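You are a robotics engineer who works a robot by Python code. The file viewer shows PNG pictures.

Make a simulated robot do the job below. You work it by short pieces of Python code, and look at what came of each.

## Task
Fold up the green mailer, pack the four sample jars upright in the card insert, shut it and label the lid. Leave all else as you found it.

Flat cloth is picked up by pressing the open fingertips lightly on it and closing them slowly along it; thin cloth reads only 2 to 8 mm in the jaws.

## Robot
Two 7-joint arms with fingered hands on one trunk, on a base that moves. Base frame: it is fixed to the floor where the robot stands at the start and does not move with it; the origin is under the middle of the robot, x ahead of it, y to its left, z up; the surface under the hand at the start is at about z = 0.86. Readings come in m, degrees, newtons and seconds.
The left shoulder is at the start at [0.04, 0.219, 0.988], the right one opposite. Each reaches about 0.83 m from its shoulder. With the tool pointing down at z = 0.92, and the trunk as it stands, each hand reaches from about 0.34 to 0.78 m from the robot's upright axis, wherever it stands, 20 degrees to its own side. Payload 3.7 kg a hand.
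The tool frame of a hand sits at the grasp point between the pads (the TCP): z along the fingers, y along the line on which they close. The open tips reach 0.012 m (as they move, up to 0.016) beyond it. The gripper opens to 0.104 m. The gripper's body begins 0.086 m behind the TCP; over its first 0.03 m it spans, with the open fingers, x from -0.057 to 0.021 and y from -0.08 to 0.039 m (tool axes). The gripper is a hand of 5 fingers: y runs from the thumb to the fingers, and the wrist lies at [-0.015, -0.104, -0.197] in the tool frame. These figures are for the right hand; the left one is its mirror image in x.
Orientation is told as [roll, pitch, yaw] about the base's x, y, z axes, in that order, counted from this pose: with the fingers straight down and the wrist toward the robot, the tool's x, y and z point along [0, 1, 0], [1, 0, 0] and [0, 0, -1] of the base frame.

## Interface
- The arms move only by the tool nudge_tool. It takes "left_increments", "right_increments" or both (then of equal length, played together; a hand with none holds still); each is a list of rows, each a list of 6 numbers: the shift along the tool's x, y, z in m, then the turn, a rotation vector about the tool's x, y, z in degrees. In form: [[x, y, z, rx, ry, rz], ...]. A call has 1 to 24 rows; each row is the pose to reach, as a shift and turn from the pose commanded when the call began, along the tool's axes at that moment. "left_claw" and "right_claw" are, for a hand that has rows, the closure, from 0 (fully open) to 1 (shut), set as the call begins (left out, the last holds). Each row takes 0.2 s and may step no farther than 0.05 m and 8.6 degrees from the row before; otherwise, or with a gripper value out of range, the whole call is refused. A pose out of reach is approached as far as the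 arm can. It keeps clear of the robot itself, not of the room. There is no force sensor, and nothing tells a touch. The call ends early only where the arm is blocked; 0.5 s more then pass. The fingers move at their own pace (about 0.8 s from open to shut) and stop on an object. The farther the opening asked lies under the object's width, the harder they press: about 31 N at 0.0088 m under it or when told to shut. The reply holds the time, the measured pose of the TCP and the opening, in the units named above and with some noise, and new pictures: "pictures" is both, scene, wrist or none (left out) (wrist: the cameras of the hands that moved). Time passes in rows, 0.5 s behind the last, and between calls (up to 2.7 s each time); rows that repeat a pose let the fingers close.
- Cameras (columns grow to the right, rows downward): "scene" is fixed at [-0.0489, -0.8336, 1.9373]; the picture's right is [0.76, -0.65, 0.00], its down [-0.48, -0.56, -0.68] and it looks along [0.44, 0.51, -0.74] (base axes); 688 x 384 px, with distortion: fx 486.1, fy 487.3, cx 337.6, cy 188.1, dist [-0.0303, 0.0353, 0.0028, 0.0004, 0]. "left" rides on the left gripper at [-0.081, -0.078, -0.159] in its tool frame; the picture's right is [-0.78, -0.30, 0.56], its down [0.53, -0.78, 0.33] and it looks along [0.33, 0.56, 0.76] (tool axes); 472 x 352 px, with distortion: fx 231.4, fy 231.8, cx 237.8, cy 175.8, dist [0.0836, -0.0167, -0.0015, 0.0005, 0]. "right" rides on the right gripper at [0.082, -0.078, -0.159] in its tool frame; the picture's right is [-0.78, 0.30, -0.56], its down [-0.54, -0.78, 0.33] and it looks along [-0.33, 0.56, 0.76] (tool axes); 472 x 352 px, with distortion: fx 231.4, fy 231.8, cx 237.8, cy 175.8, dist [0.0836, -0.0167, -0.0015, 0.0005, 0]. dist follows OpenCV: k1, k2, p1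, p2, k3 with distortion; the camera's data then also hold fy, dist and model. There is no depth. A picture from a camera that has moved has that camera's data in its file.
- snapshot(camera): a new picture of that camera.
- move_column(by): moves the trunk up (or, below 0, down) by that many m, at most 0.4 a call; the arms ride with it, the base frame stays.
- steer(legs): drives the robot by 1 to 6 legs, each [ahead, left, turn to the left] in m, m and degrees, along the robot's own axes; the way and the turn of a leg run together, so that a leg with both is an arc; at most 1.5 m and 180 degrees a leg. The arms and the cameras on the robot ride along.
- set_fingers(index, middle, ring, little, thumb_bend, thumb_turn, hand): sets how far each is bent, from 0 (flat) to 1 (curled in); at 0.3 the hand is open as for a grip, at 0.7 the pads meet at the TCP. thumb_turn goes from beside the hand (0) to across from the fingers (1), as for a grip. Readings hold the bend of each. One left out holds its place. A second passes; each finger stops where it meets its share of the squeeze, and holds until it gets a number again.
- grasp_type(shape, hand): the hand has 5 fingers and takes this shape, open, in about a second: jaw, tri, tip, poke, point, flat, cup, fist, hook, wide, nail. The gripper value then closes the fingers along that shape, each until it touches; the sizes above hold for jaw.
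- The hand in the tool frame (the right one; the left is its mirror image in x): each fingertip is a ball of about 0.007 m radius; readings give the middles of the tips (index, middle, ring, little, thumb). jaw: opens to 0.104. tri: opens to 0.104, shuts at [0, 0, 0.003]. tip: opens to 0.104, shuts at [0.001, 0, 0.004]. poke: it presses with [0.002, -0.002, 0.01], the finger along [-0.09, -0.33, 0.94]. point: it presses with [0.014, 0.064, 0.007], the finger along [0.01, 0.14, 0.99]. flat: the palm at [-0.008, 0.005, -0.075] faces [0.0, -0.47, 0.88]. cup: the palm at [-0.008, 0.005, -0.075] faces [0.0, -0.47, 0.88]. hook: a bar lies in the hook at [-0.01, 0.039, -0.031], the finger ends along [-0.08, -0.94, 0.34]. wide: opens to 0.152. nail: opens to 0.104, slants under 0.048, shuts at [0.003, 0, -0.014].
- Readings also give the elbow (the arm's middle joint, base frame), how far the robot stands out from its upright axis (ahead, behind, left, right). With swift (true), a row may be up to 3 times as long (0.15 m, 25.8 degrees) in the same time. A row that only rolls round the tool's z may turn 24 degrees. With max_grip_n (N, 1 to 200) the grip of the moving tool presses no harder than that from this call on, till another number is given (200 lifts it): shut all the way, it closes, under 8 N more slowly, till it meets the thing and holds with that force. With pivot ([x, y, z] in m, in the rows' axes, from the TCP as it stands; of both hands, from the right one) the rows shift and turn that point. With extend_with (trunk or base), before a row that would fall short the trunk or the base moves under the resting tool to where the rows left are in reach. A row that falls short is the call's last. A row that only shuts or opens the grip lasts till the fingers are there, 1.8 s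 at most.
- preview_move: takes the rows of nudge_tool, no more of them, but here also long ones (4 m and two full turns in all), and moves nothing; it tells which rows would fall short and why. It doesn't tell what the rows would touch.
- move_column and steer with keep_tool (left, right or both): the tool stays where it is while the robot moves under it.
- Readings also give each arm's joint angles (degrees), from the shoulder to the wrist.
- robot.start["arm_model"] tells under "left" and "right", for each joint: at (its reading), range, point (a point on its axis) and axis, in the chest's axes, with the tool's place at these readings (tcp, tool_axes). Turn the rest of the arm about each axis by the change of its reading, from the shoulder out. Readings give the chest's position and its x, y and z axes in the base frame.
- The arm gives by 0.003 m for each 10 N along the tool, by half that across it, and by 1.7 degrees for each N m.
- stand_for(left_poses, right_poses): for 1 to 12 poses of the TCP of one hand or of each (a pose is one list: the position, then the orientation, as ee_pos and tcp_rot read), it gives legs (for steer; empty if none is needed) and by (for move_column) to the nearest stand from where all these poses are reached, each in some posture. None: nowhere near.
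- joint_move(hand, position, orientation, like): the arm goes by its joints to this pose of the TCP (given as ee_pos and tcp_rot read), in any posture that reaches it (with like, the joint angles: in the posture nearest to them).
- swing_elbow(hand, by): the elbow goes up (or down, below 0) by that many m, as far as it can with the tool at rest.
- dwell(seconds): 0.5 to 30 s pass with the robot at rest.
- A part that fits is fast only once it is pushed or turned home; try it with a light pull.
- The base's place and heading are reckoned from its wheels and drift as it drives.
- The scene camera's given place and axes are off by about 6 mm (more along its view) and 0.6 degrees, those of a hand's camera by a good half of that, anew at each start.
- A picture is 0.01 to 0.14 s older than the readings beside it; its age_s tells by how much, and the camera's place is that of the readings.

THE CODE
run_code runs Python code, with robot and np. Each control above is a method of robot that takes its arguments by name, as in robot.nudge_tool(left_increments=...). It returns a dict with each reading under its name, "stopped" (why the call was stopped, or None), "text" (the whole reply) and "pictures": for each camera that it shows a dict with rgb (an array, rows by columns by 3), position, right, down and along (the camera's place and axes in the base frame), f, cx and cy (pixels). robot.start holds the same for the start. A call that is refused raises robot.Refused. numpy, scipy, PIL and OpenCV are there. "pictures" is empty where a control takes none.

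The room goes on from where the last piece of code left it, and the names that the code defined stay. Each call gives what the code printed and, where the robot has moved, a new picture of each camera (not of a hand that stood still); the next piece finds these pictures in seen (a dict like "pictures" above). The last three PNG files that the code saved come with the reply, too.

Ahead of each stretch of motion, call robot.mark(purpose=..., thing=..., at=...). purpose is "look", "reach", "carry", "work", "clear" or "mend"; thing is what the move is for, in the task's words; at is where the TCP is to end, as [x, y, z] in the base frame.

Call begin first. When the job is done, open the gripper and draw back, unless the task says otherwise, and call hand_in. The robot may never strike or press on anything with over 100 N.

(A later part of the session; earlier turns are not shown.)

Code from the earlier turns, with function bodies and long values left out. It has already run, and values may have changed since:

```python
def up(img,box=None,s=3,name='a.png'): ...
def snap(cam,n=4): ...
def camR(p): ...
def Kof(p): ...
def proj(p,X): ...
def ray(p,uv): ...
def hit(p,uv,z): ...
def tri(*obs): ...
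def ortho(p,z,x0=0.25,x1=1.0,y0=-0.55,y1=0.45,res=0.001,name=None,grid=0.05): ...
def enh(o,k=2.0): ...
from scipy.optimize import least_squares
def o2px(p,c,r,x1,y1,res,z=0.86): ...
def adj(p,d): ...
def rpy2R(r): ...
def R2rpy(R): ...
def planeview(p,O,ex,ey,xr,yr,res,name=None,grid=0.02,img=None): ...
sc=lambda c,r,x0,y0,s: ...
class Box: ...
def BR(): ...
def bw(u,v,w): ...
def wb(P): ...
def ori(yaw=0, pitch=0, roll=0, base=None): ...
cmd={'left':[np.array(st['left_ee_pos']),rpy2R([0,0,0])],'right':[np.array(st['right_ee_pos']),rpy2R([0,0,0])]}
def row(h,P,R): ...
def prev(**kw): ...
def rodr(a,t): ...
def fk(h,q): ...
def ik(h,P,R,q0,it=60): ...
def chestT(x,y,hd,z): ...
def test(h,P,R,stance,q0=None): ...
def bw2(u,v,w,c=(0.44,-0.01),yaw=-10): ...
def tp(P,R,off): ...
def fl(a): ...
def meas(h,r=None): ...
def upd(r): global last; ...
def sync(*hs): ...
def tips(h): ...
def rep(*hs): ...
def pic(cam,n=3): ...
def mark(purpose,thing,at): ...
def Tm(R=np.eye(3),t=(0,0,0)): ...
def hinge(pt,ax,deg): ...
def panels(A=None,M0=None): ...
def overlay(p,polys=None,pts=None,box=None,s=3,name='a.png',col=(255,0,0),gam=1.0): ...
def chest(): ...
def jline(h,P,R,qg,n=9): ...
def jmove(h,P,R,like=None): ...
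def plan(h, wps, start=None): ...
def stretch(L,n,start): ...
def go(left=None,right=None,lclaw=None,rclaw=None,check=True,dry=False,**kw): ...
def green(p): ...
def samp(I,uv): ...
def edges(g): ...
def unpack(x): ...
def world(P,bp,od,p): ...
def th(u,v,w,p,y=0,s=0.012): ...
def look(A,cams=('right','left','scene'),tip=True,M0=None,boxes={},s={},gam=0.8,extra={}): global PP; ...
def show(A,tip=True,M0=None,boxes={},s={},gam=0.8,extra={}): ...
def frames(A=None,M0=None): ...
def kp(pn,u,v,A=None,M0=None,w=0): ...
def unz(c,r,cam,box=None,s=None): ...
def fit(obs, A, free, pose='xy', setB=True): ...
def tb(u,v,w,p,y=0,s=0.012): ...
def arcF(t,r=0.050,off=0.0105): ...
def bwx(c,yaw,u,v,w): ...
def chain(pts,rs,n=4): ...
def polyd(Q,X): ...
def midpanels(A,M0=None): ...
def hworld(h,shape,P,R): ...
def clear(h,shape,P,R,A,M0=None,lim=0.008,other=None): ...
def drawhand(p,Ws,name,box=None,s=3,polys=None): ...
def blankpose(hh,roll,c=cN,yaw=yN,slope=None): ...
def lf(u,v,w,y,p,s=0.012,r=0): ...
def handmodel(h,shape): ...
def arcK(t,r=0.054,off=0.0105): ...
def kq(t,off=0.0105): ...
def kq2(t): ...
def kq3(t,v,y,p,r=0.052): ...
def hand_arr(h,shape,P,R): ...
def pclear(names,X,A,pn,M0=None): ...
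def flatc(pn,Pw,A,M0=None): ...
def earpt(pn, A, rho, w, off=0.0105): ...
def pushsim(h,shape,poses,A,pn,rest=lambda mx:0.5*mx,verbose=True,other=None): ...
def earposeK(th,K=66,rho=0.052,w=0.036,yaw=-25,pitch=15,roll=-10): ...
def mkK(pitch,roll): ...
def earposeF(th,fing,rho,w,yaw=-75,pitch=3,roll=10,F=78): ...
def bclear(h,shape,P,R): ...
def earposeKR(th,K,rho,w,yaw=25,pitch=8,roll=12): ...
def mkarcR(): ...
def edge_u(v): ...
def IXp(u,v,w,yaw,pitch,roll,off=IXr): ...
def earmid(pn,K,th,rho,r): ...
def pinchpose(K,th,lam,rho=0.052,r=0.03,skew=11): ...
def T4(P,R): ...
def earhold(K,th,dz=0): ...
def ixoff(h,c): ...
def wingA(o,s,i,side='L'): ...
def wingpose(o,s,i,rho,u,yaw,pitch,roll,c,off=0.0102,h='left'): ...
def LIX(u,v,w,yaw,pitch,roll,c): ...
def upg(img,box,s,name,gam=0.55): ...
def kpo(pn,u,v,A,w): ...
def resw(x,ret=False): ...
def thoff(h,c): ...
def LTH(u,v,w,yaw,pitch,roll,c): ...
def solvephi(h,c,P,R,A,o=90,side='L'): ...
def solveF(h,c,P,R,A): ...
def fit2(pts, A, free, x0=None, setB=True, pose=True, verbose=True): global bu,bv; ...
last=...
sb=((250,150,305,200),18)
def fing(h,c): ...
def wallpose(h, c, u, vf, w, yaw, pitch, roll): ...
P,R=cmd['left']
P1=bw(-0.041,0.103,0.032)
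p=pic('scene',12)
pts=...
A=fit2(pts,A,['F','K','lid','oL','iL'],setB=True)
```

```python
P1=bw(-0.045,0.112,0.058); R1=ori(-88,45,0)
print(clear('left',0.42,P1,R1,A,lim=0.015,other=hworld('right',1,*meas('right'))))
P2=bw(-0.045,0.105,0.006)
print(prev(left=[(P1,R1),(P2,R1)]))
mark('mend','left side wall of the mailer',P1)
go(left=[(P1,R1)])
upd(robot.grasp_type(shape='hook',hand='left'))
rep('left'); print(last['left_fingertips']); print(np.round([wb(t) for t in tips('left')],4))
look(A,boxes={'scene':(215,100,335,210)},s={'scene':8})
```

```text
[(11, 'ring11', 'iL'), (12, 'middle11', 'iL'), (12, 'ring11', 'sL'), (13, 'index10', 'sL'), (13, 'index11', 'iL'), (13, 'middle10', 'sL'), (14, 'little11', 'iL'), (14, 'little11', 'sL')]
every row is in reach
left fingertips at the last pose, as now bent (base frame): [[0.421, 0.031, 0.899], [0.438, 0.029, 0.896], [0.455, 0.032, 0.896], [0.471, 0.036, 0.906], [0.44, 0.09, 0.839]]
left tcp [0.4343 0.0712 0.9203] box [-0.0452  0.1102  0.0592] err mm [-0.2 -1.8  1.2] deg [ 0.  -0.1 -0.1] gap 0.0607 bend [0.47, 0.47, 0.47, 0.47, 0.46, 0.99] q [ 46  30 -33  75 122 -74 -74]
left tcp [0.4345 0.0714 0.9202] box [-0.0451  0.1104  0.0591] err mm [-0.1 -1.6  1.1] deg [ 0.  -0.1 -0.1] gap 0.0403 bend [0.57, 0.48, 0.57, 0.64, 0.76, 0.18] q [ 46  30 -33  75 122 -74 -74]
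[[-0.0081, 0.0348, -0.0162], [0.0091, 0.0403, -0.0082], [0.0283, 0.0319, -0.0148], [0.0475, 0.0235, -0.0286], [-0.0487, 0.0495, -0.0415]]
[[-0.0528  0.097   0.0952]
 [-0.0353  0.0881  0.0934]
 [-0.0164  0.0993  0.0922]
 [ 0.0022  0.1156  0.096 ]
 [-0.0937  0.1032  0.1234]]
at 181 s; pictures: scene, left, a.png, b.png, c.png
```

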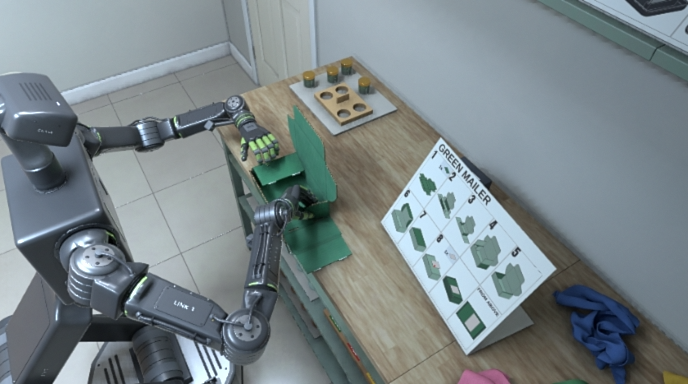

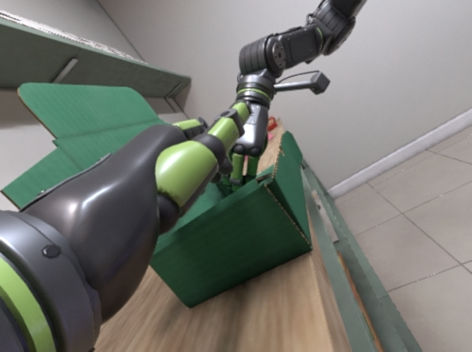

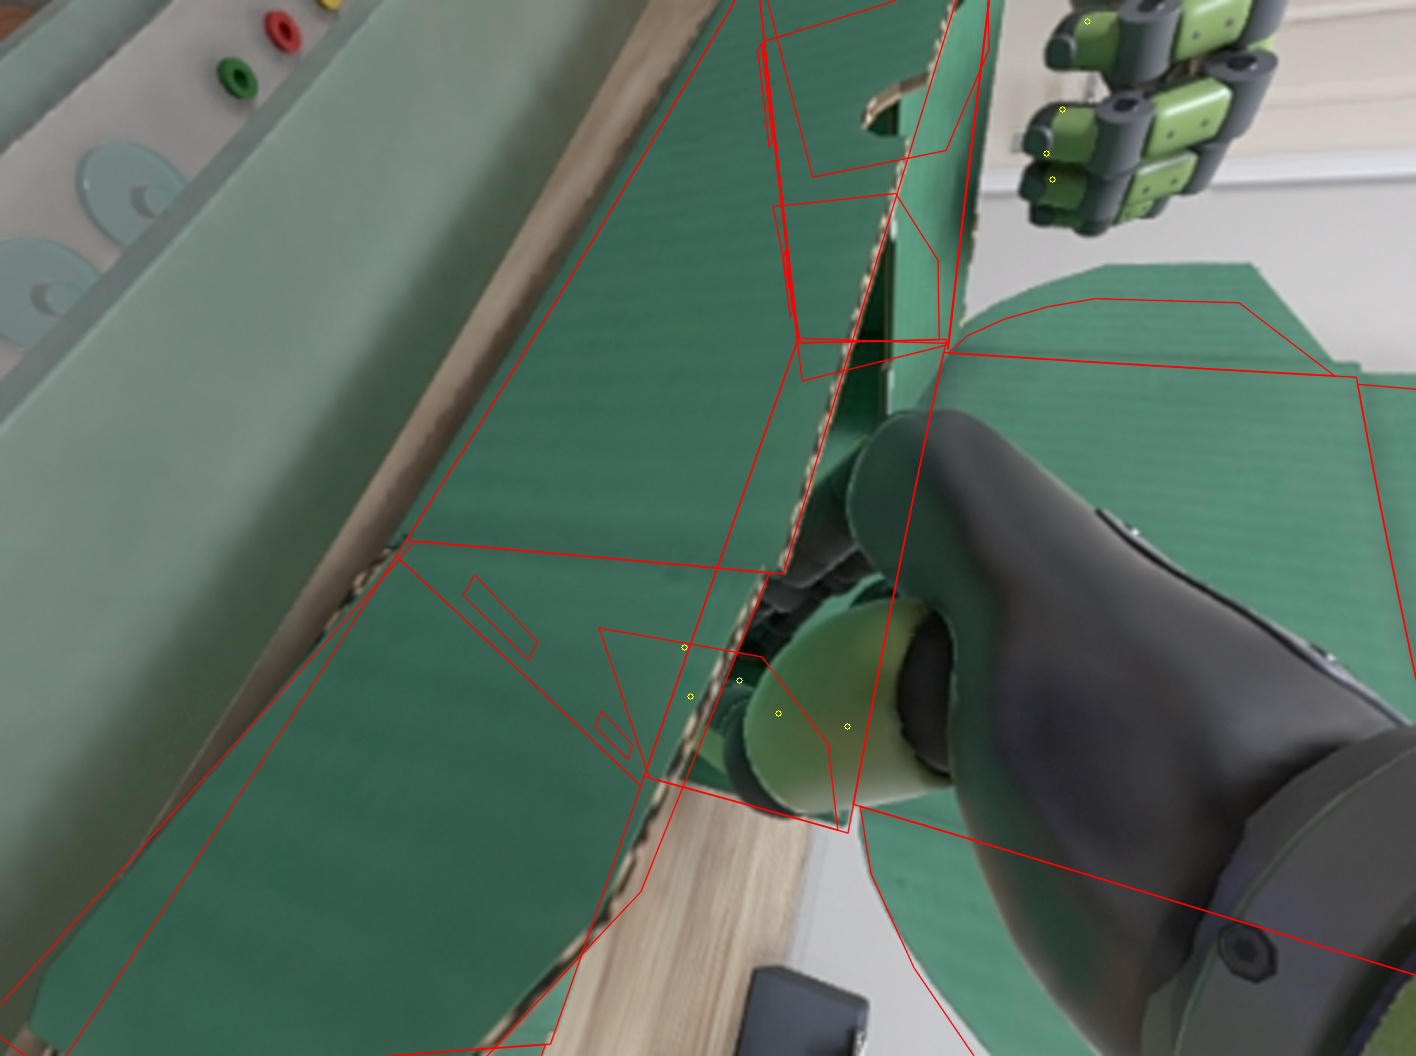

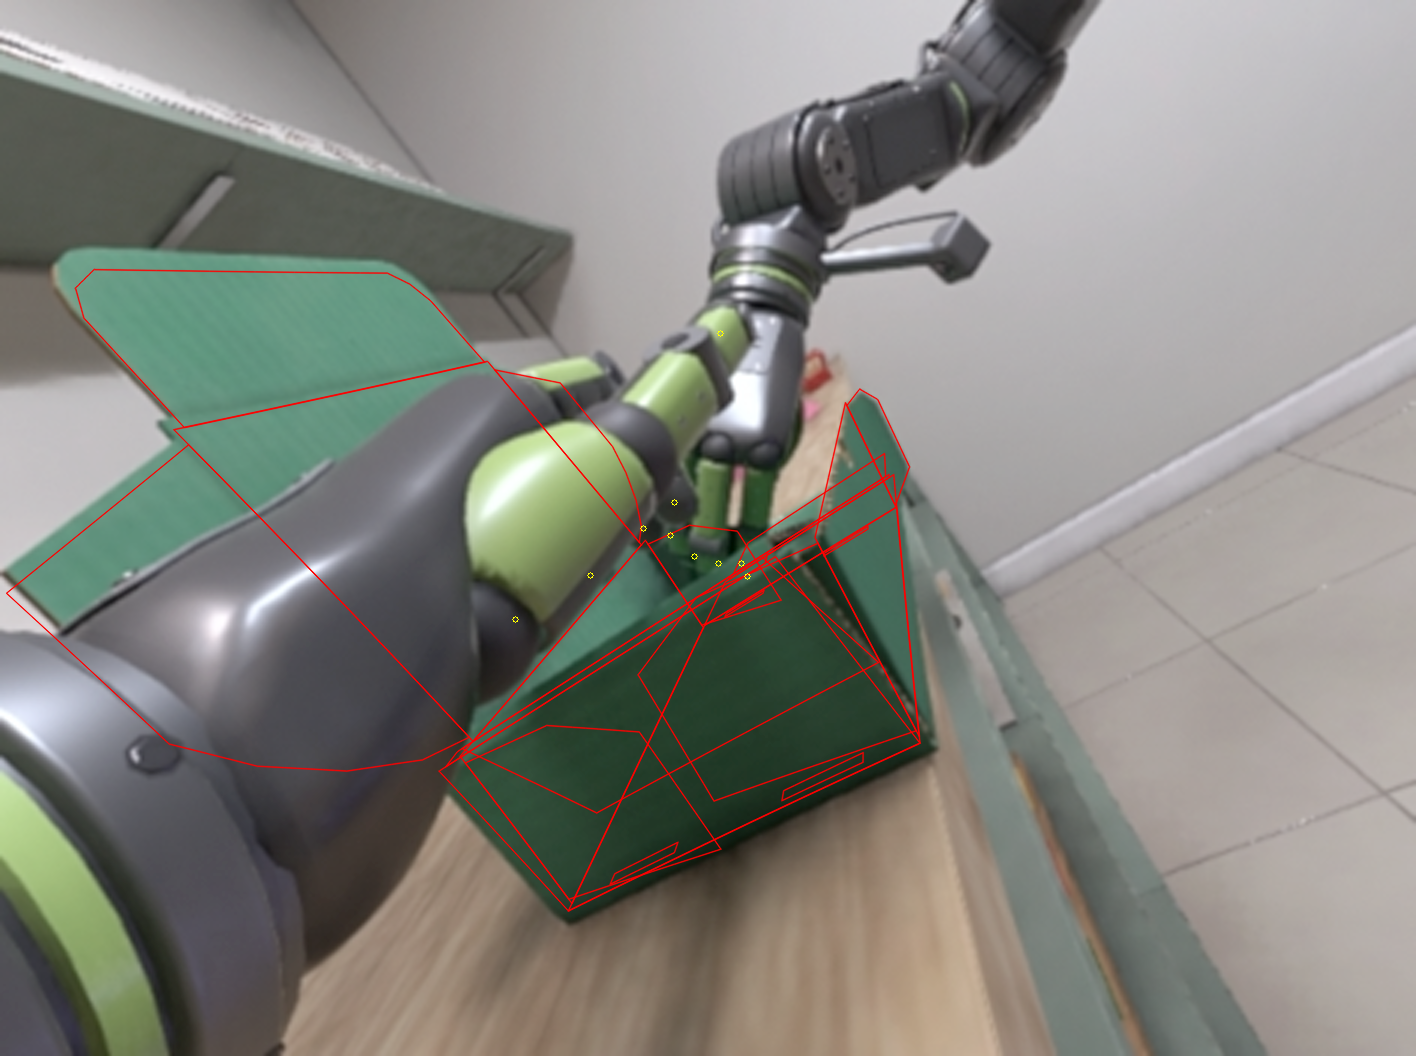

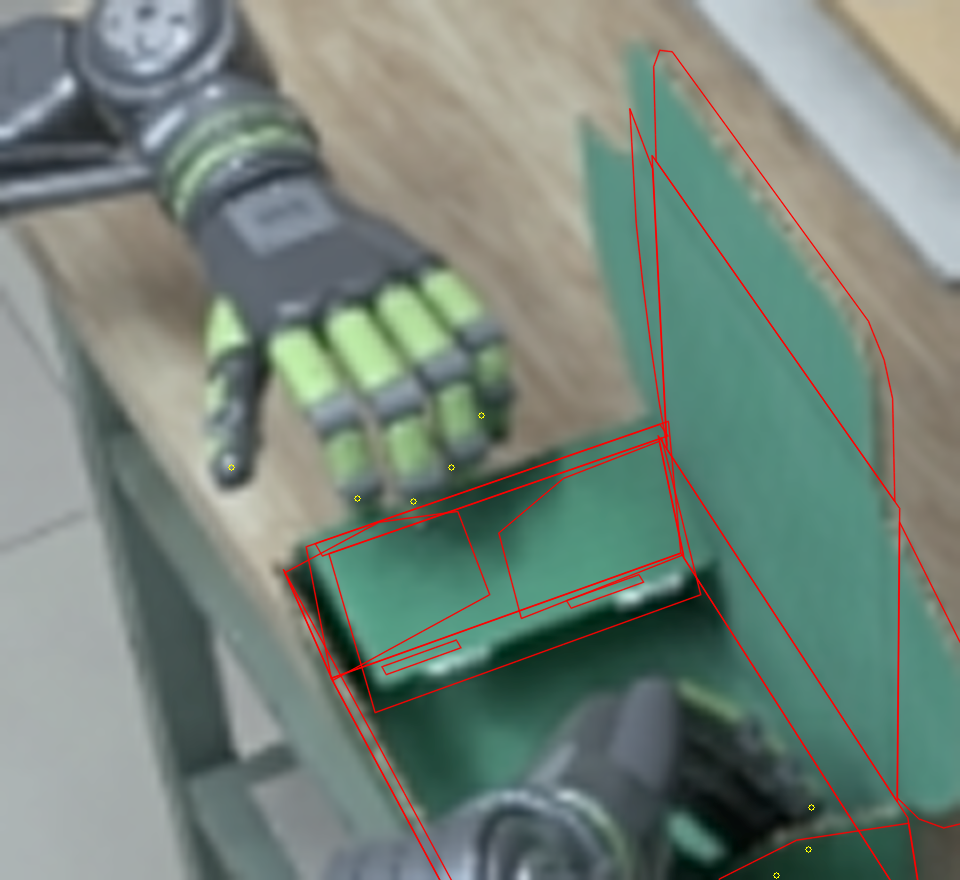

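```python
t=prev(left=[tuple(cmd['left'])]); print(t)
import re,ast
Tb=np.array(ast.literal_eval(t.split('(base frame):')[1].strip().split('\n')[0]))
P,R=cmd['left']; print(np.round((Tb-P)@R,4)); print(np.round([wb(x) for x in Tb],4))
look(None,tip=False,boxes={'scene':(230,120,310,190),'right':(280,0,440,150)},s={'scene':14,'right':7})
```

```text
every row is in reach
left fingertips at the last pose, as now bent (base frame): [[0.425, 0.059, 0.957], [0.441, 0.047, 0.955], [0.46, 0.054, 0.954], [0.482, 0.065, 0.958], [0.386, 0.076, 0.985]]
[[-0.0069  0.0378 -0.0158]
 [ 0.0111  0.0425 -0.0083]
 [ 0.0283  0.0342 -0.0152]
 [ 0.0477  0.0263 -0.0288]
 [-0.0486  0.0514 -0.0418]]
[[-0.0514  0.0962  0.0959]
 [-0.033   0.0883  0.0939]
 [-0.0162  0.0996  0.0929]
 [ 0.0026  0.1154  0.0969]
 [-0.0933  0.1035  0.1239]]
at 181 s; pictures: scene, a.png, b.png, c.png
```

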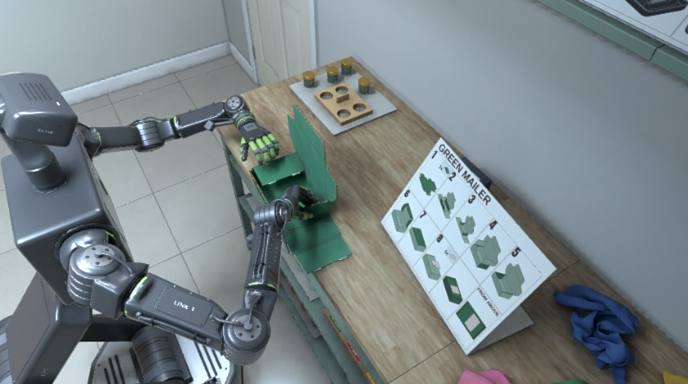

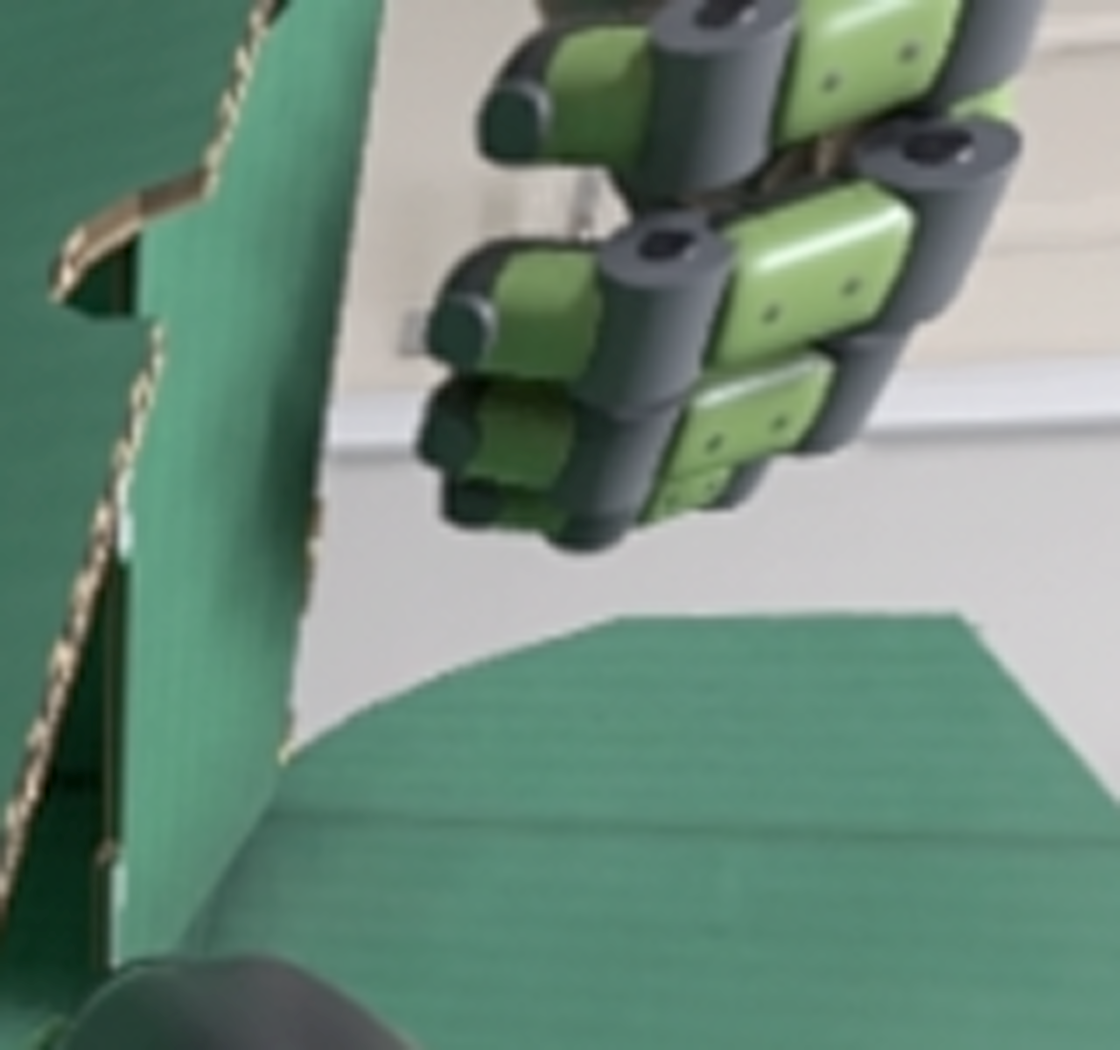

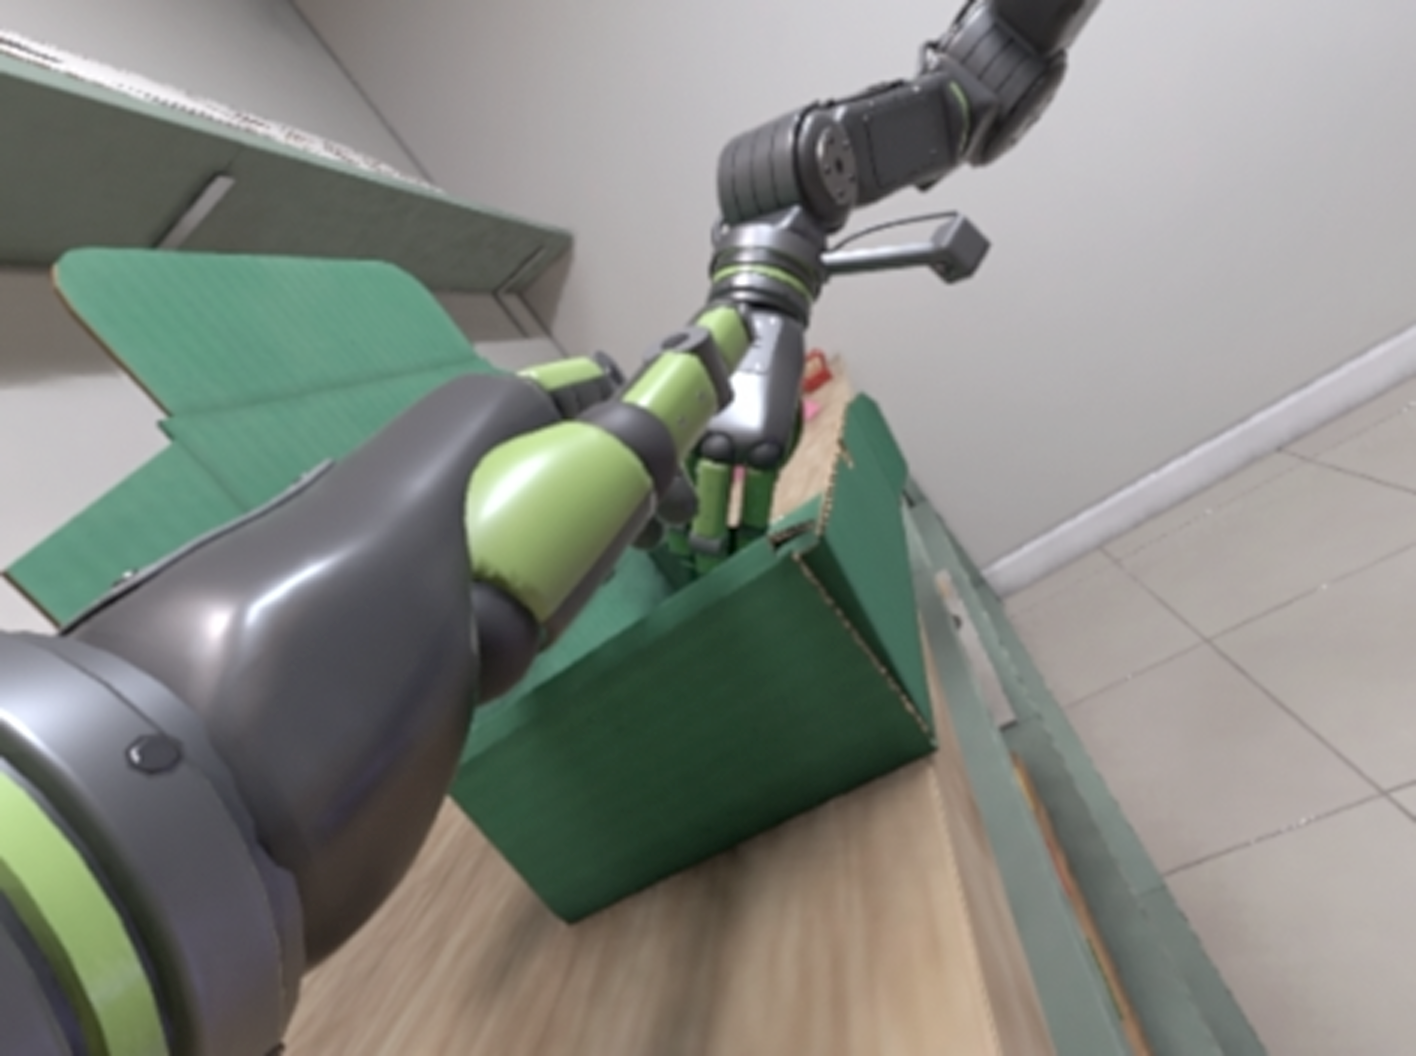

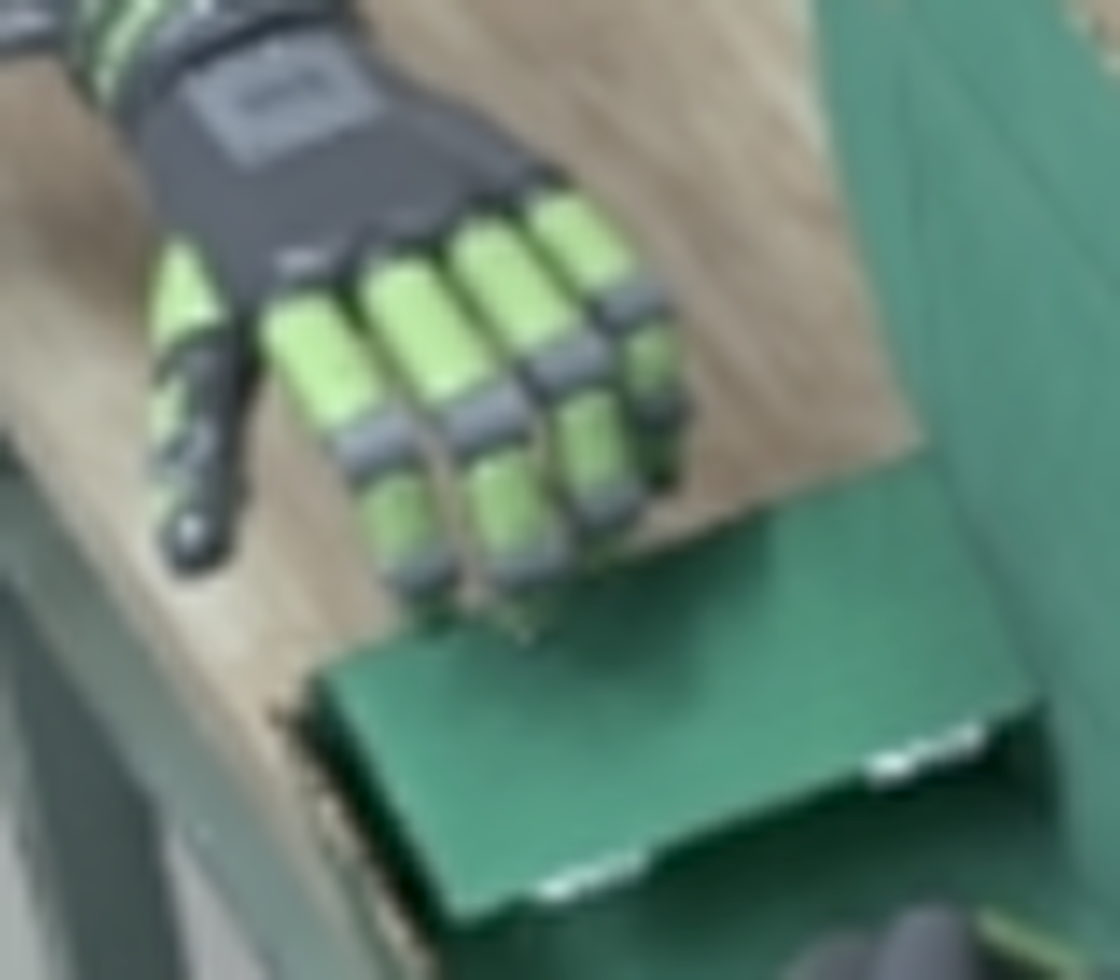

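```python
bs=((230,120,310,190),14); br=((280,0,440,150),7)
P,R=meas('left')
def U(cam,px,b): return np.array(unz(px[0],px[1],cam,*b))
T=tips('left')
print('right proj tips',[np.round((np.ravel(proj(PP['right'],t))-[280,0])*7) for t in T[:4]])
print('scene proj tips',[np.round((np.ravel(proj(PP['scene'],t))-[230,120])*14) for t in T])
def tri2(obs):
    f=lambda X: np.concatenate([np.ravel(proj(PP[c],X))-uv for c,uv in obs])
    s=least_squares(f,P); return s.x,np.round(s.fun,1)
for n,a,b in [('iPIP',(377,440),(1000,20)),('iDIP',(422,578),(712,105)),('mPIP',(478,415),(920,225)),('mDIP',(530,565),(650,320)),('rPIP',(568,362),(850,385)),('rDIP',(607,503),(610,450))]:
    X,res=tri2([('scene',U('scene',a,bs)),('right',U('right',b,br))]); print(n,np.round((X-P)@R,4),np.round(wb(X),4),res)
pts=[('left','F',-0.1383,0.1046,0,(820,537)),('left','F',-0.1383,-0.1046,0,(848,402)),
('left','base',-0.0715,0.110,-0.002,(936,748)),('left','base',0.0715,0.110,-0.002,(570,922)),('left','oL',-0.0715,0.176,-0.0015,(796,553)),
('scene','iL',0.0375,0.251,0,(925,752),bs),('scene','iL',-0.0375,0.251,0,(590,873),bs),('scene','iL',-0.0667,0.248,0,(455,915),bs),('scene','iL',0.0667,0.248,0,(1040,700),bs),('scene','sL',0.0667,0.1837,-0.0015,(925,455),bs),('scene','sL',-0.0667,0.1837,-0.0015,(320,675),bs),
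('right','iL',0.0375,0.251,0,(115,910),br),('left','sL',-0.0667,0.1837,-0.0015,(772,537))]
A['sL']=65;A['iL']=55
A=fit2(pts,A,['F','oL','sL','iL'],setB=True)
```

```text
right proj tips [array([574.,  46.]), array([515., 252.]), array([479., 354.]), array([491., 416.])]
scene proj tips [array([409., 585.]), array([507., 591.]), array([573., 532.]), array([626., 440.]), array([189., 531.])]
iPIP [-0.0061  0.0633 -0.0454] [-0.0509  0.0976  0.136 ] [ 1.6  0.1  0.  -0.3]
iDIP [-0.0073  0.0539 -0.0173] [-0.0516  0.0843  0.1095] [ 1.   0.1  0.  -0.2]
mPIP [ 0.0132  0.0652 -0.0434] [-0.0315  0.0955  0.1359] [ 1.2  0.1  0.  -0.3]
mDIP [ 0.0124  0.058  -0.0125] [-0.0317  0.0787  0.109 ] [ 0.6  0.1  0.  -0.1]
rPIP [ 0.0352  0.0624 -0.0468] [-0.0097  0.1006  0.1364] [ 1.3  0.2  0.1 -0.3]
rDIP [ 0.0336  0.0532 -0.0181] [-0.0107  0.0868  0.1095] [ 1.   0.2  0.1 -0.3]
d [-3.6  3.3] 0.55 {'F': np.float64(83.4), 'oL': np.float64(87.7), 'sL': np.float64(68.3), 'iL': np.float64(38.0)} res [1.1 1.1 1.9 2.  2.  1.  1.3 1.1 0.8 0.7 0.5 0.8 1.3] B [ 0.4487 -0.0433  0.8611] -13.1
at 181 s; pictures: none, as the robot has not moved
```

```python
_hm2=handmodel
def handmodel(h,shape):
    if shape!='hook': return _hm2(h,shape)
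    S=_hm2('right','flat')
    mcp=[(0.007,0.033,-0.068),(-0.011,0.034,-0.071),(-0.029,0.033,-0.073),(-0.046,0.03,-0.078)]
    pip=[(0.007,0.063,-0.0455),(-0.012,0.065,-0.0435),(-0.033,0.062,-0.047),(-0.051,0.052,-0.057)]
    dip=[(0.007,0.053,-0.0185),(-0.011,0.057,-0.0135),(-0.031,0.051,-0.0185),(-0.050,0.042,-0.033)]
    tip=[(0.0075,0.0355,-0.016),(-0.010,0.041,-0.0082),(-0.0283,0.0325,-0.015),(-0.0475,0.024,-0.0287)]
    for n,a,b,c,d in zip(('index','middle','ring','little'),mcp,pip,dip,tip): S[n]=np.array(chain([a,b,c,d],[0.0105,0.009,0.008,0.0072]))
    S['thumb']=np.array(chain([(0.005,-0.025,-0.093),(0.019,-0.012,-0.080),(0.032,0.008,-0.066),(0.043,0.031,-0.052),(0.0487,0.0495,-0.0415)],[0.014,0.014,0.011,0.009,0.0075]))
    if h=='left':
        for v in S.values(): v[:,0]*=-1
    return S
rep('left')
```

```text
left tcp [0.4345 0.0714 0.9202] box [-0.0398  0.1085  0.0591] err mm [-0.1 -1.6  1.1] deg [ 0.  -0.1 -0.1] gap 0.0403 bend [0.57, 0.48, 0.57, 0.64, 0.76, 0.18] q [ 46  30 -33  75 122 -74 -74]
at 181 s; pictures: none, as the robot has not moved
```

```python
oth=hworld('right',1,*meas('right'))
def chk(u,v,w,yaw,pitch,roll):
    P=bw(u,v,w); R=ori(yaw,pitch,roll)
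    r=solvephi('left','hook',P,R,A); ph=r[0] if r else 106
    A2=wingA(90,min(90,max(68,ph/2)),ph-min(90,max(68,ph/2)))
    print((u,v,w,yaw,pitch,roll),r,[c for c in clear('left','hook',P,R,A2,lim=0.008,other=oth) if c[2]!='iL'][:6])
    return P,R
for a in [(-0.042,0.092,0.055,-90,45,0),(-0.044,0.080,0.04,-90,45,0),(-0.045,0.076,0.028,-90,45,0),(-0.045,0.076,0.020,-90,45,0),(-0.045,0.079,0.015,-90,45,0),(-0.045,0.083,0.012,-90,45,0),(-0.045,0.087,0.010,-90,45,0),(-0.045,0.089,0.008,-90,45,0),(-0.045,0.095,0.008,-98,45,0),(-0.045,0.095,0.012,-98,40,0)]: chk(*a)
```

```text
(-0.042, 0.092, 0.055, -90, 45, 0) (82, 'middle11', array([-0.032,  0.036, -0.01 ])) []
(-0.044, 0.08, 0.04, -90, 45, 0) (110, 'little11', array([ 0.004,  0.016, -0.01 ])) []
(-0.045, 0.076, 0.028, -90, 45, 0) (134, 'little11', array([ 0.003,  0.02 , -0.01 ])) [(3, 'thumb8', 'oL'), (4, 'thumb8', 'sL'), (5, 'thumb9', 'F'), (6, 'thumb9', 'eFL')]
(-0.045, 0.076, 0.02, -90, 45, 0) (147, 'little11', array([ 0.002,  0.023, -0.01 ])) [(-2, 'thumb8', 'oL'), (-2, 'thumb9', 'F'), (-2, 'thumb9', 'eFL'), (0, 'thumb8', 'sL'), (7, 'index0', 'sL'), (7, 'palm0', 'sL')]
(-0.045, 0.079, 0.015, -90, 45, 0) (159, 'little11', array([ 0.002,  0.023, -0.01 ])) [(-6, 'thumb10', 'F'), (-5, 'thumb10', 'eFL'), (-3, 'thumb9', 'oL'), (1, 'thumb9', 'sL'), (3, 'index0', 'sL'), (3, 'palm0', 'sL')]
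(-0.045, 0.083, 0.012, -90, 45, 0) (170, 'little11', array([ 0.002,  0.022, -0.01 ])) [(-6, 'thumb11', 'F'), (-5, 'thumb10', 'eFL'), (0, 'thumb10', 'oL'), (1, 'index0', 'sL'), (1, 'palm10', 'sL'), (2, 'palm10', 'oL')]
(-0.045, 0.087, 0.01, -90, 45, 0) (181, 'little11', array([ 0.003,  0.021, -0.01 ])) [(-5, 'thumb11', 'F'), (-4, 'thumb11', 'eFL'), (0, 'index0', 'sL'), (1, 'index0', 'oL'), (1, 'thumb10', 'oL'), (2, 'index0', 'eFL')]
(-0.045, 0.089, 0.008, -90, 45, 0) (186, 'little11', array([ 0.003,  0.022, -0.01 ])) [(-4, 'thumb11', 'F'), (-3, 'thumb11', 'eFL'), (-1, 'index1', 'sL'), (0, 'index0', 'oL'), (1, 'index0', 'eFL'), (1, 'middle1', 'sL')]
(-0.045, 0.095, 0.008, -98, 45, 0) (185, 'little11', array([ 0.003,  0.023, -0.01 ])) [(-1, 'thumb13', 'F'), (0, 'index1', 'sL'), (1, 'index1', 'eFL'), (1, 'index1', 'oL'), (1, 'middle1', 'sL'), (1, 'thumb13', 'eFL')]
(-0.045, 0.095, 0.012, -98, 40, 0) (176, 'little11', array([ 0.002,  0.02 , -0.01 ])) [(-1, 'thumb12', 'F'), (1, 'thumb12', 'eFL'), (3, 'palm15', 'sL'), (3, 'thumb11', 'oL'), (4, 'index1', 'sL'), (4, 'palm15', 'oL')]
at 181 s; pictures: none, as the robot has not moved
```

```python
eL=BR()@np.array([0.0,-0.002,0.0012])
W=[]
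for a in [(-0.046,0.090,0.055,-92,45,-1),(-0.051,0.078,0.042,-94,45,-3),(-0.052,0.074,0.029,-95,45,-3),(-0.052,0.076,0.021,-95,45,-3),(-0.052,0.081,0.016,-95,45,-3),(-0.052,0.086,0.0135,-95,45,-3),(-0.052,0.089,0.013,-95,45,-3)]:
    P,R=chk(*a); W.append((P-eL,R,1))
print(prev(left=[(w[0],w[1]) for w in W]))
mark('mend','left side wall of the mailer',W[-1][0])
go(left=W)
print(np.round([wb(t) for t in tips('left')],4))
look(A,boxes={'scene':(230,130,320,210),'right':(230,0,430,200)},s={'scene':12,'right':5})
```

```text
(-0.046, 0.09, 0.055, -92, 45, -1) (82, 'middle11', array([-0.037,  0.038, -0.01 ])) []
(-0.051, 0.078, 0.042, -94, 45, -3) (104, 'little11', array([-0.002,  0.024, -0.01 ])) []
(-0.052, 0.074, 0.029, -95, 45, -3) (124, 'little11', array([-0.003,  0.029, -0.01 ])) [(5, 'thumb8', 'oL'), (6, 'thumb8', 'sL'), (8, 'thumb9', 'F')]
(-0.052, 0.076, 0.021, -95, 45, -3) (138, 'little11', array([-0.003,  0.03 , -0.01 ])) [(1, 'thumb10', 'F'), (1, 'thumb9', 'oL'), (2, 'thumb9', 'eFL'), (3, 'thumb9', 'sL'), (4, 'palm15', 'sL')]
(-0.052, 0.081, 0.016, -95, 45, -3) (151, 'little11', array([-0.003,  0.028, -0.01 ])) [(0, 'thumb10', 'F'), (0, 'thumb10', 'eFL'), (1, 'palm15', 'sL'), (2, 'thumb9', 'oL'), (3, 'palm15', 'oL'), (5, 'index0', 'sL')]
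(-0.052, 0.086, 0.0135, -95, 45, -3) (163, 'little11', array([-0.003,  0.025, -0.01 ])) [(0, 'palm15', 'sL'), (0, 'thumb11', 'F'), (1, 'palm15', 'oL'), (2, 'thumb11', 'eFL'), (3, 'index0', 'sL'), (4, 'palm5', 'eFL')]
(-0.052, 0.089, 0.013, -95, 45, -3) (171, 'little11', array([-0.003,  0.023, -0.01 ])) [(1, 'palm15', 'sL'), (2, 'palm15', 'oL'), (2, 'thumb11', 'F'), (3, 'thumb11', 'eFL'), (4, 'index0', 'sL'), (5, 'index0', 'oL')]
every row is in reach
left fingertips at the last pose, as now bent (base frame): [[0.408, 0.045, 0.911], [0.422, 0.03, 0.908], [0.443, 0.034, 0.907], [0.466, 0.042, 0.91], [0.374, 0.067, 0.941]]
left tcp [0.4176 0.0533 0.8756] box [-0.0522  0.0871  0.0145] err mm [-0.2 -3.9  2.7] deg [-0.2 -0.4 -0.2] gap 0.0401 bend [0.59, 0.53, 0.58, 0.65, 0.77, 0.13] q [ 47  24 -38  64 124 -83 -82]
[[-0.0606  0.0764  0.0496]
 [-0.0433  0.0673  0.0476]
 [-0.0248  0.0728  0.0472]
 [-0.0039  0.0861  0.0503]
 [-0.1007  0.089   0.0806]]
at 182 s; pictures: scene, left, a.png, b.png, c.png
```

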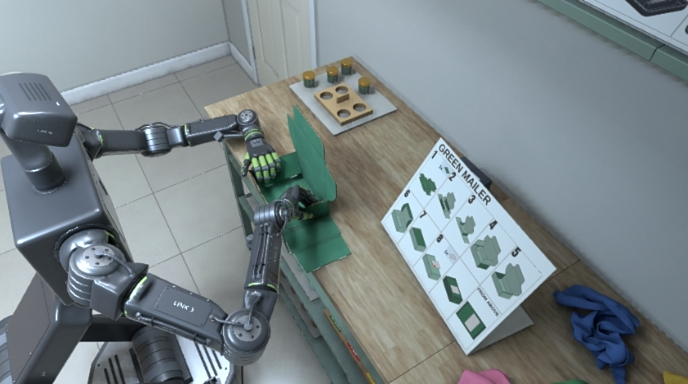

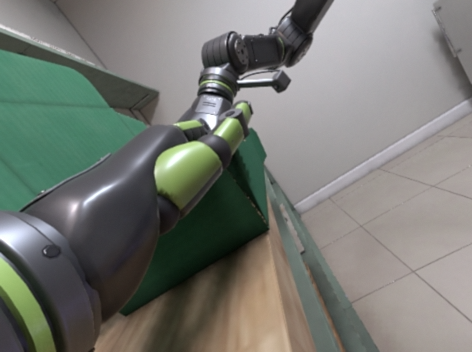

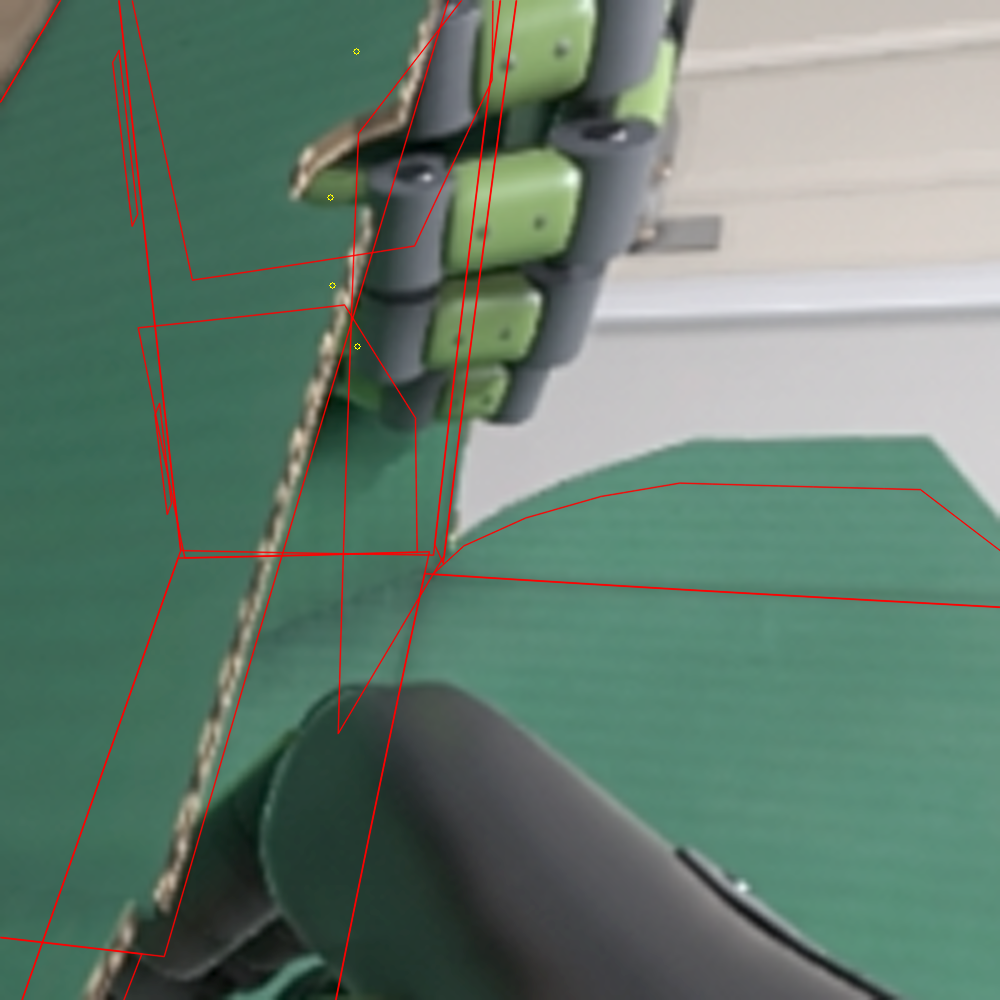

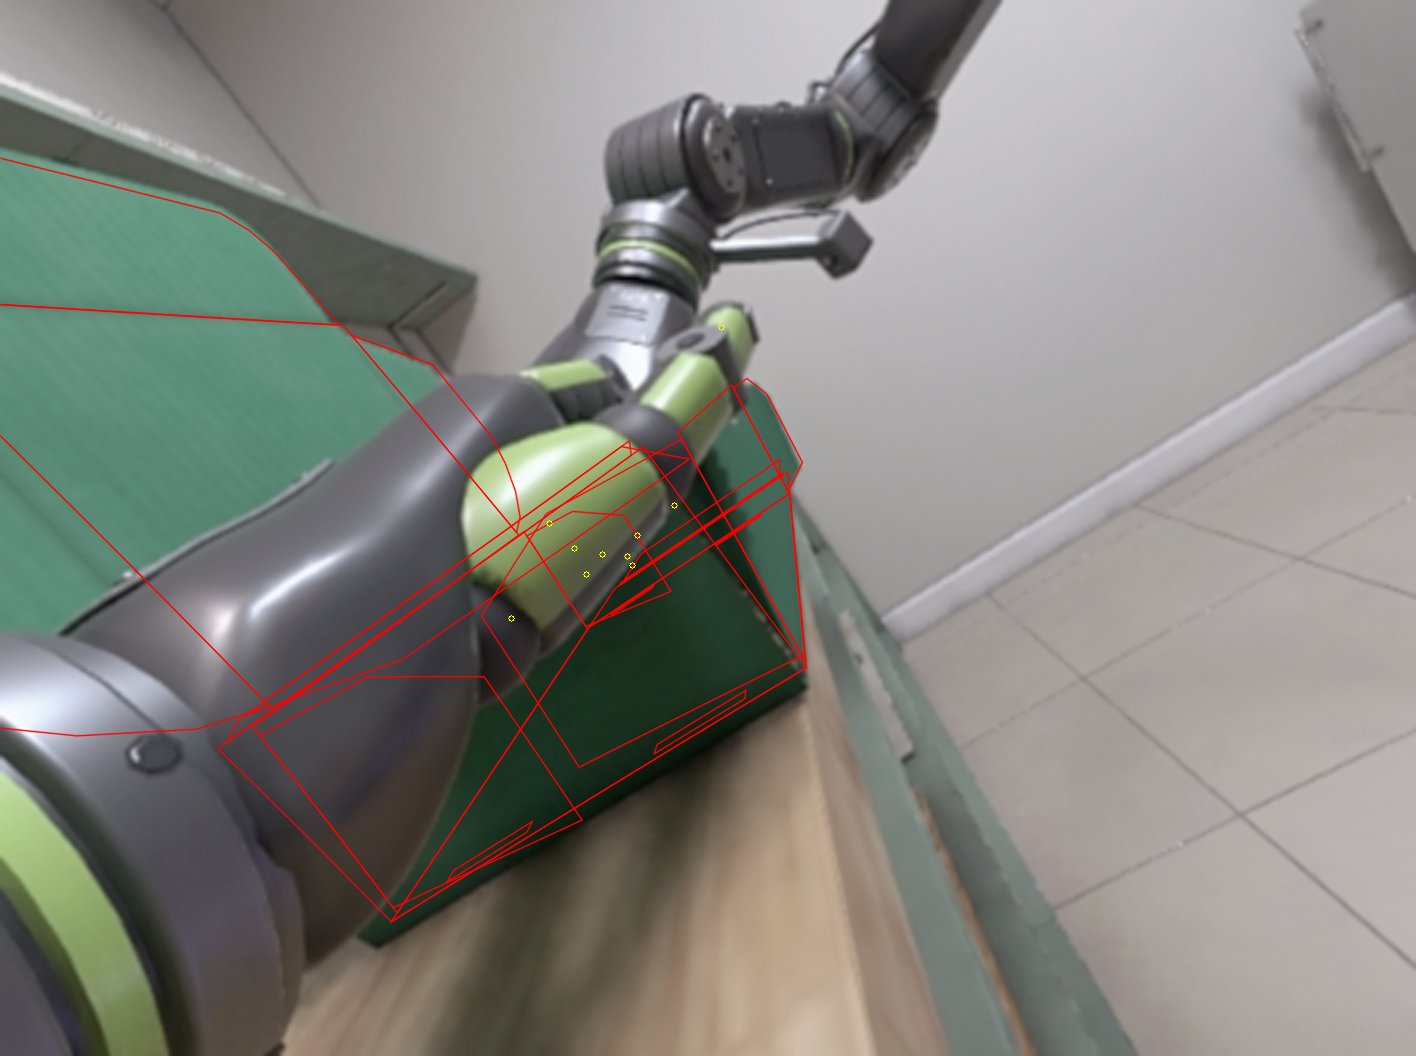

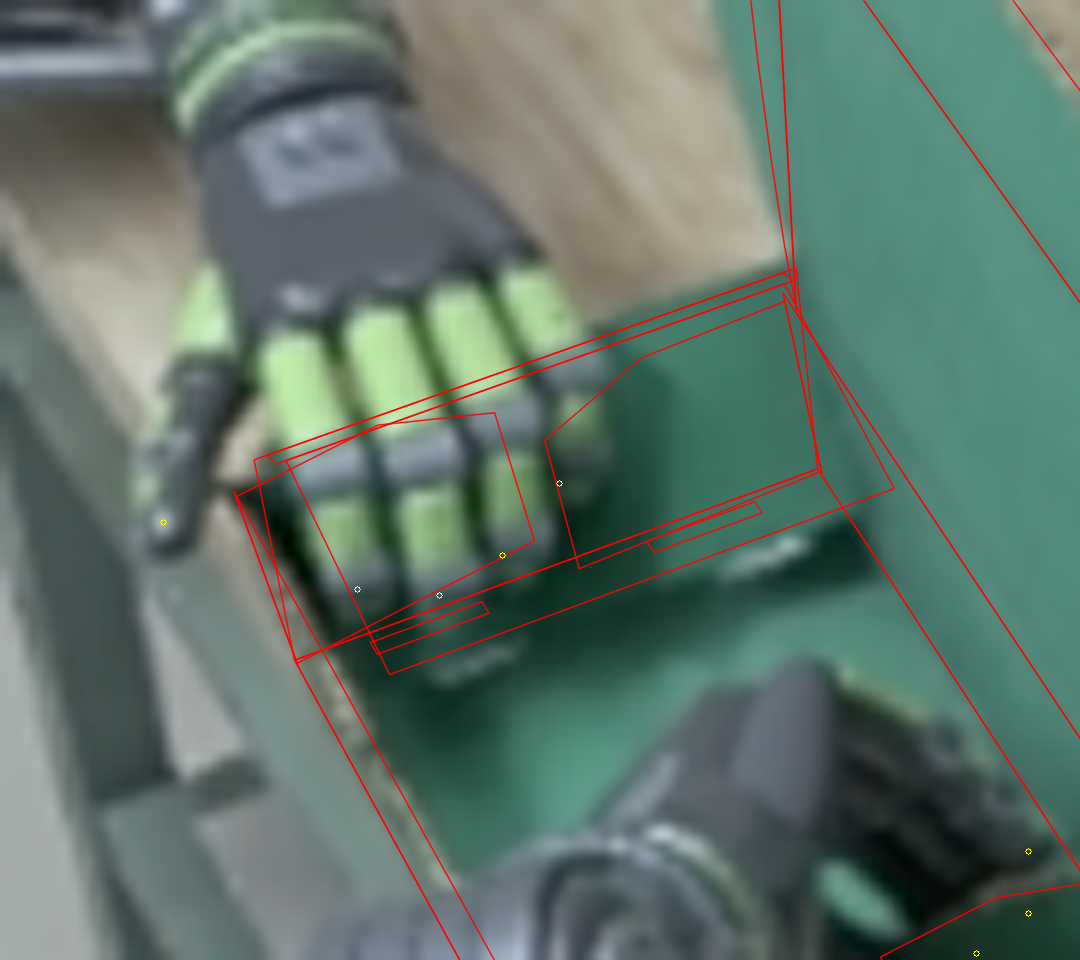

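```python
bs=((230,130,320,210),12); br=((230,0,430,200),5)
pts=[('left','base',-0.0715,0.110,-0.002,(806,688)),('left','base',0.0715,0.110,-0.002,(378,948)),('left','F',-0.1383,-0.1046,0,(733,390)),
('scene','iL',0.0375,0.251,0,(765,555),bs),('scene','iL',-0.0375,0.251,0,(475,665),bs),('scene','iL',0.0667,0.248,0,(868,520),bs),('scene','sL',0.0667,0.180,-0.0015,(785,258),bs),('scene','F',-0.1383,0.1046,0,(220,490),bs),
('right','F',-0.1383,0.011,0,(403,120),br),('right','F',-0.1383,-0.011,0,(362,208),br),('right','F',-0.1383,-0.1046,0,(160,905),br),('right','sL',0.0667,0.182,-0.0015,(455,540),br)]
A['sL']=75;A['iL']=75
A=fit2(pts,A,['F','oL','sL','iL'],setB=True)
print(np.round([wb(t) for t in tips('left')],4)); rep('left')
print(clear('left','hook',*meas('left'),A,lim=0.01))
```

```text
d [3.2 2.9] 0.27 {'F': np.float64(79.4), 'oL': np.float64(86.3), 'sL': np.float64(58.9), 'iL': np.float64(85.3)} res [0.5 0.1 2.  0.2 0.7 1.2 0.6 0.1 3.4 2.3 0.9 0.7] B [ 0.4519 -0.0404  0.8611] -12.82
[[-0.0628  0.0731  0.0496]
 [-0.0455  0.0639  0.0476]
 [-0.0269  0.0694  0.0472]
 [-0.006   0.0826  0.0503]
 [-0.1028  0.0859  0.0806]]
left tcp [0.4176 0.0533 0.8756] box [-0.0542  0.0837  0.0145] err mm [-0.2 -3.9  2.7] deg [-0.2 -0.4 -0.2] gap 0.0401 bend [0.59, 0.53, 0.58, 0.65, 0.77, 0.13] q [ 47  24 -38  64 124 -83 -82]
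[(-5, 'little11', 'iL'), (-3, 'palm15', 'sL'), (-2, 'palm15', 'iL'), (-1, 'thumb11', 'F'), (0, 'index0', 'sL'), (0, 'thumb11', 'eFL'), (1, 'index0', 'iL'), (2, 'middle0', 'sL'), (2, 'palm15', 'oL'), (2, 'thumb9', 'oL'), (3, 'middle0', 'iL'), (3, 'palm5', 'eFL'), (3, 'ring0', 'sL'), (3, 'ring11', 'iL'), (4, 'little0', 'sL'), (5, 'index0', 'eFL'), (5, 'thumb9', 'sL'), (6, 'index0', 'oL'), (7, 'middle0', 'eFL'), (9, 'little0', 'oL'), (9, 'middle0', 'oL'), (9, 'ring0', 'oL')]
at 182 s; pictures: none, as the robot has not moved
```

```python
P,R=cmd['left']
P1=P+BR()@np.array([0,0.0,-0.008])
mark('mend','left side wall of the mailer',P1)
go(left=[(P1,R,3)])
print(np.round([wb(t) for t in tips('left')],4))
look(A,boxes={'scene':(230,130,320,210),'right':(230,0,430,200)},s={'scene':12,'right':5})
```

```text
left tcp [0.4179 0.052  0.873 ] box [-0.0537  0.0825  0.0119] err mm [ 0.4 -5.1  8.1] deg [-0.2 -1.2 -0.4] gap 0.0401 bend [0.59, 0.53, 0.58, 0.66, 0.75, 0.13] q [ 47  24 -38  63 123 -83 -83]
[[-0.0627  0.0719  0.0469]
 [-0.0454  0.0627  0.0451]
 [-0.0268  0.0681  0.045 ]
 [-0.0059  0.0812  0.0483]
 [-0.1031  0.0849  0.0773]]
at 183 s; pictures: scene, a.png, b.png, c.png
```

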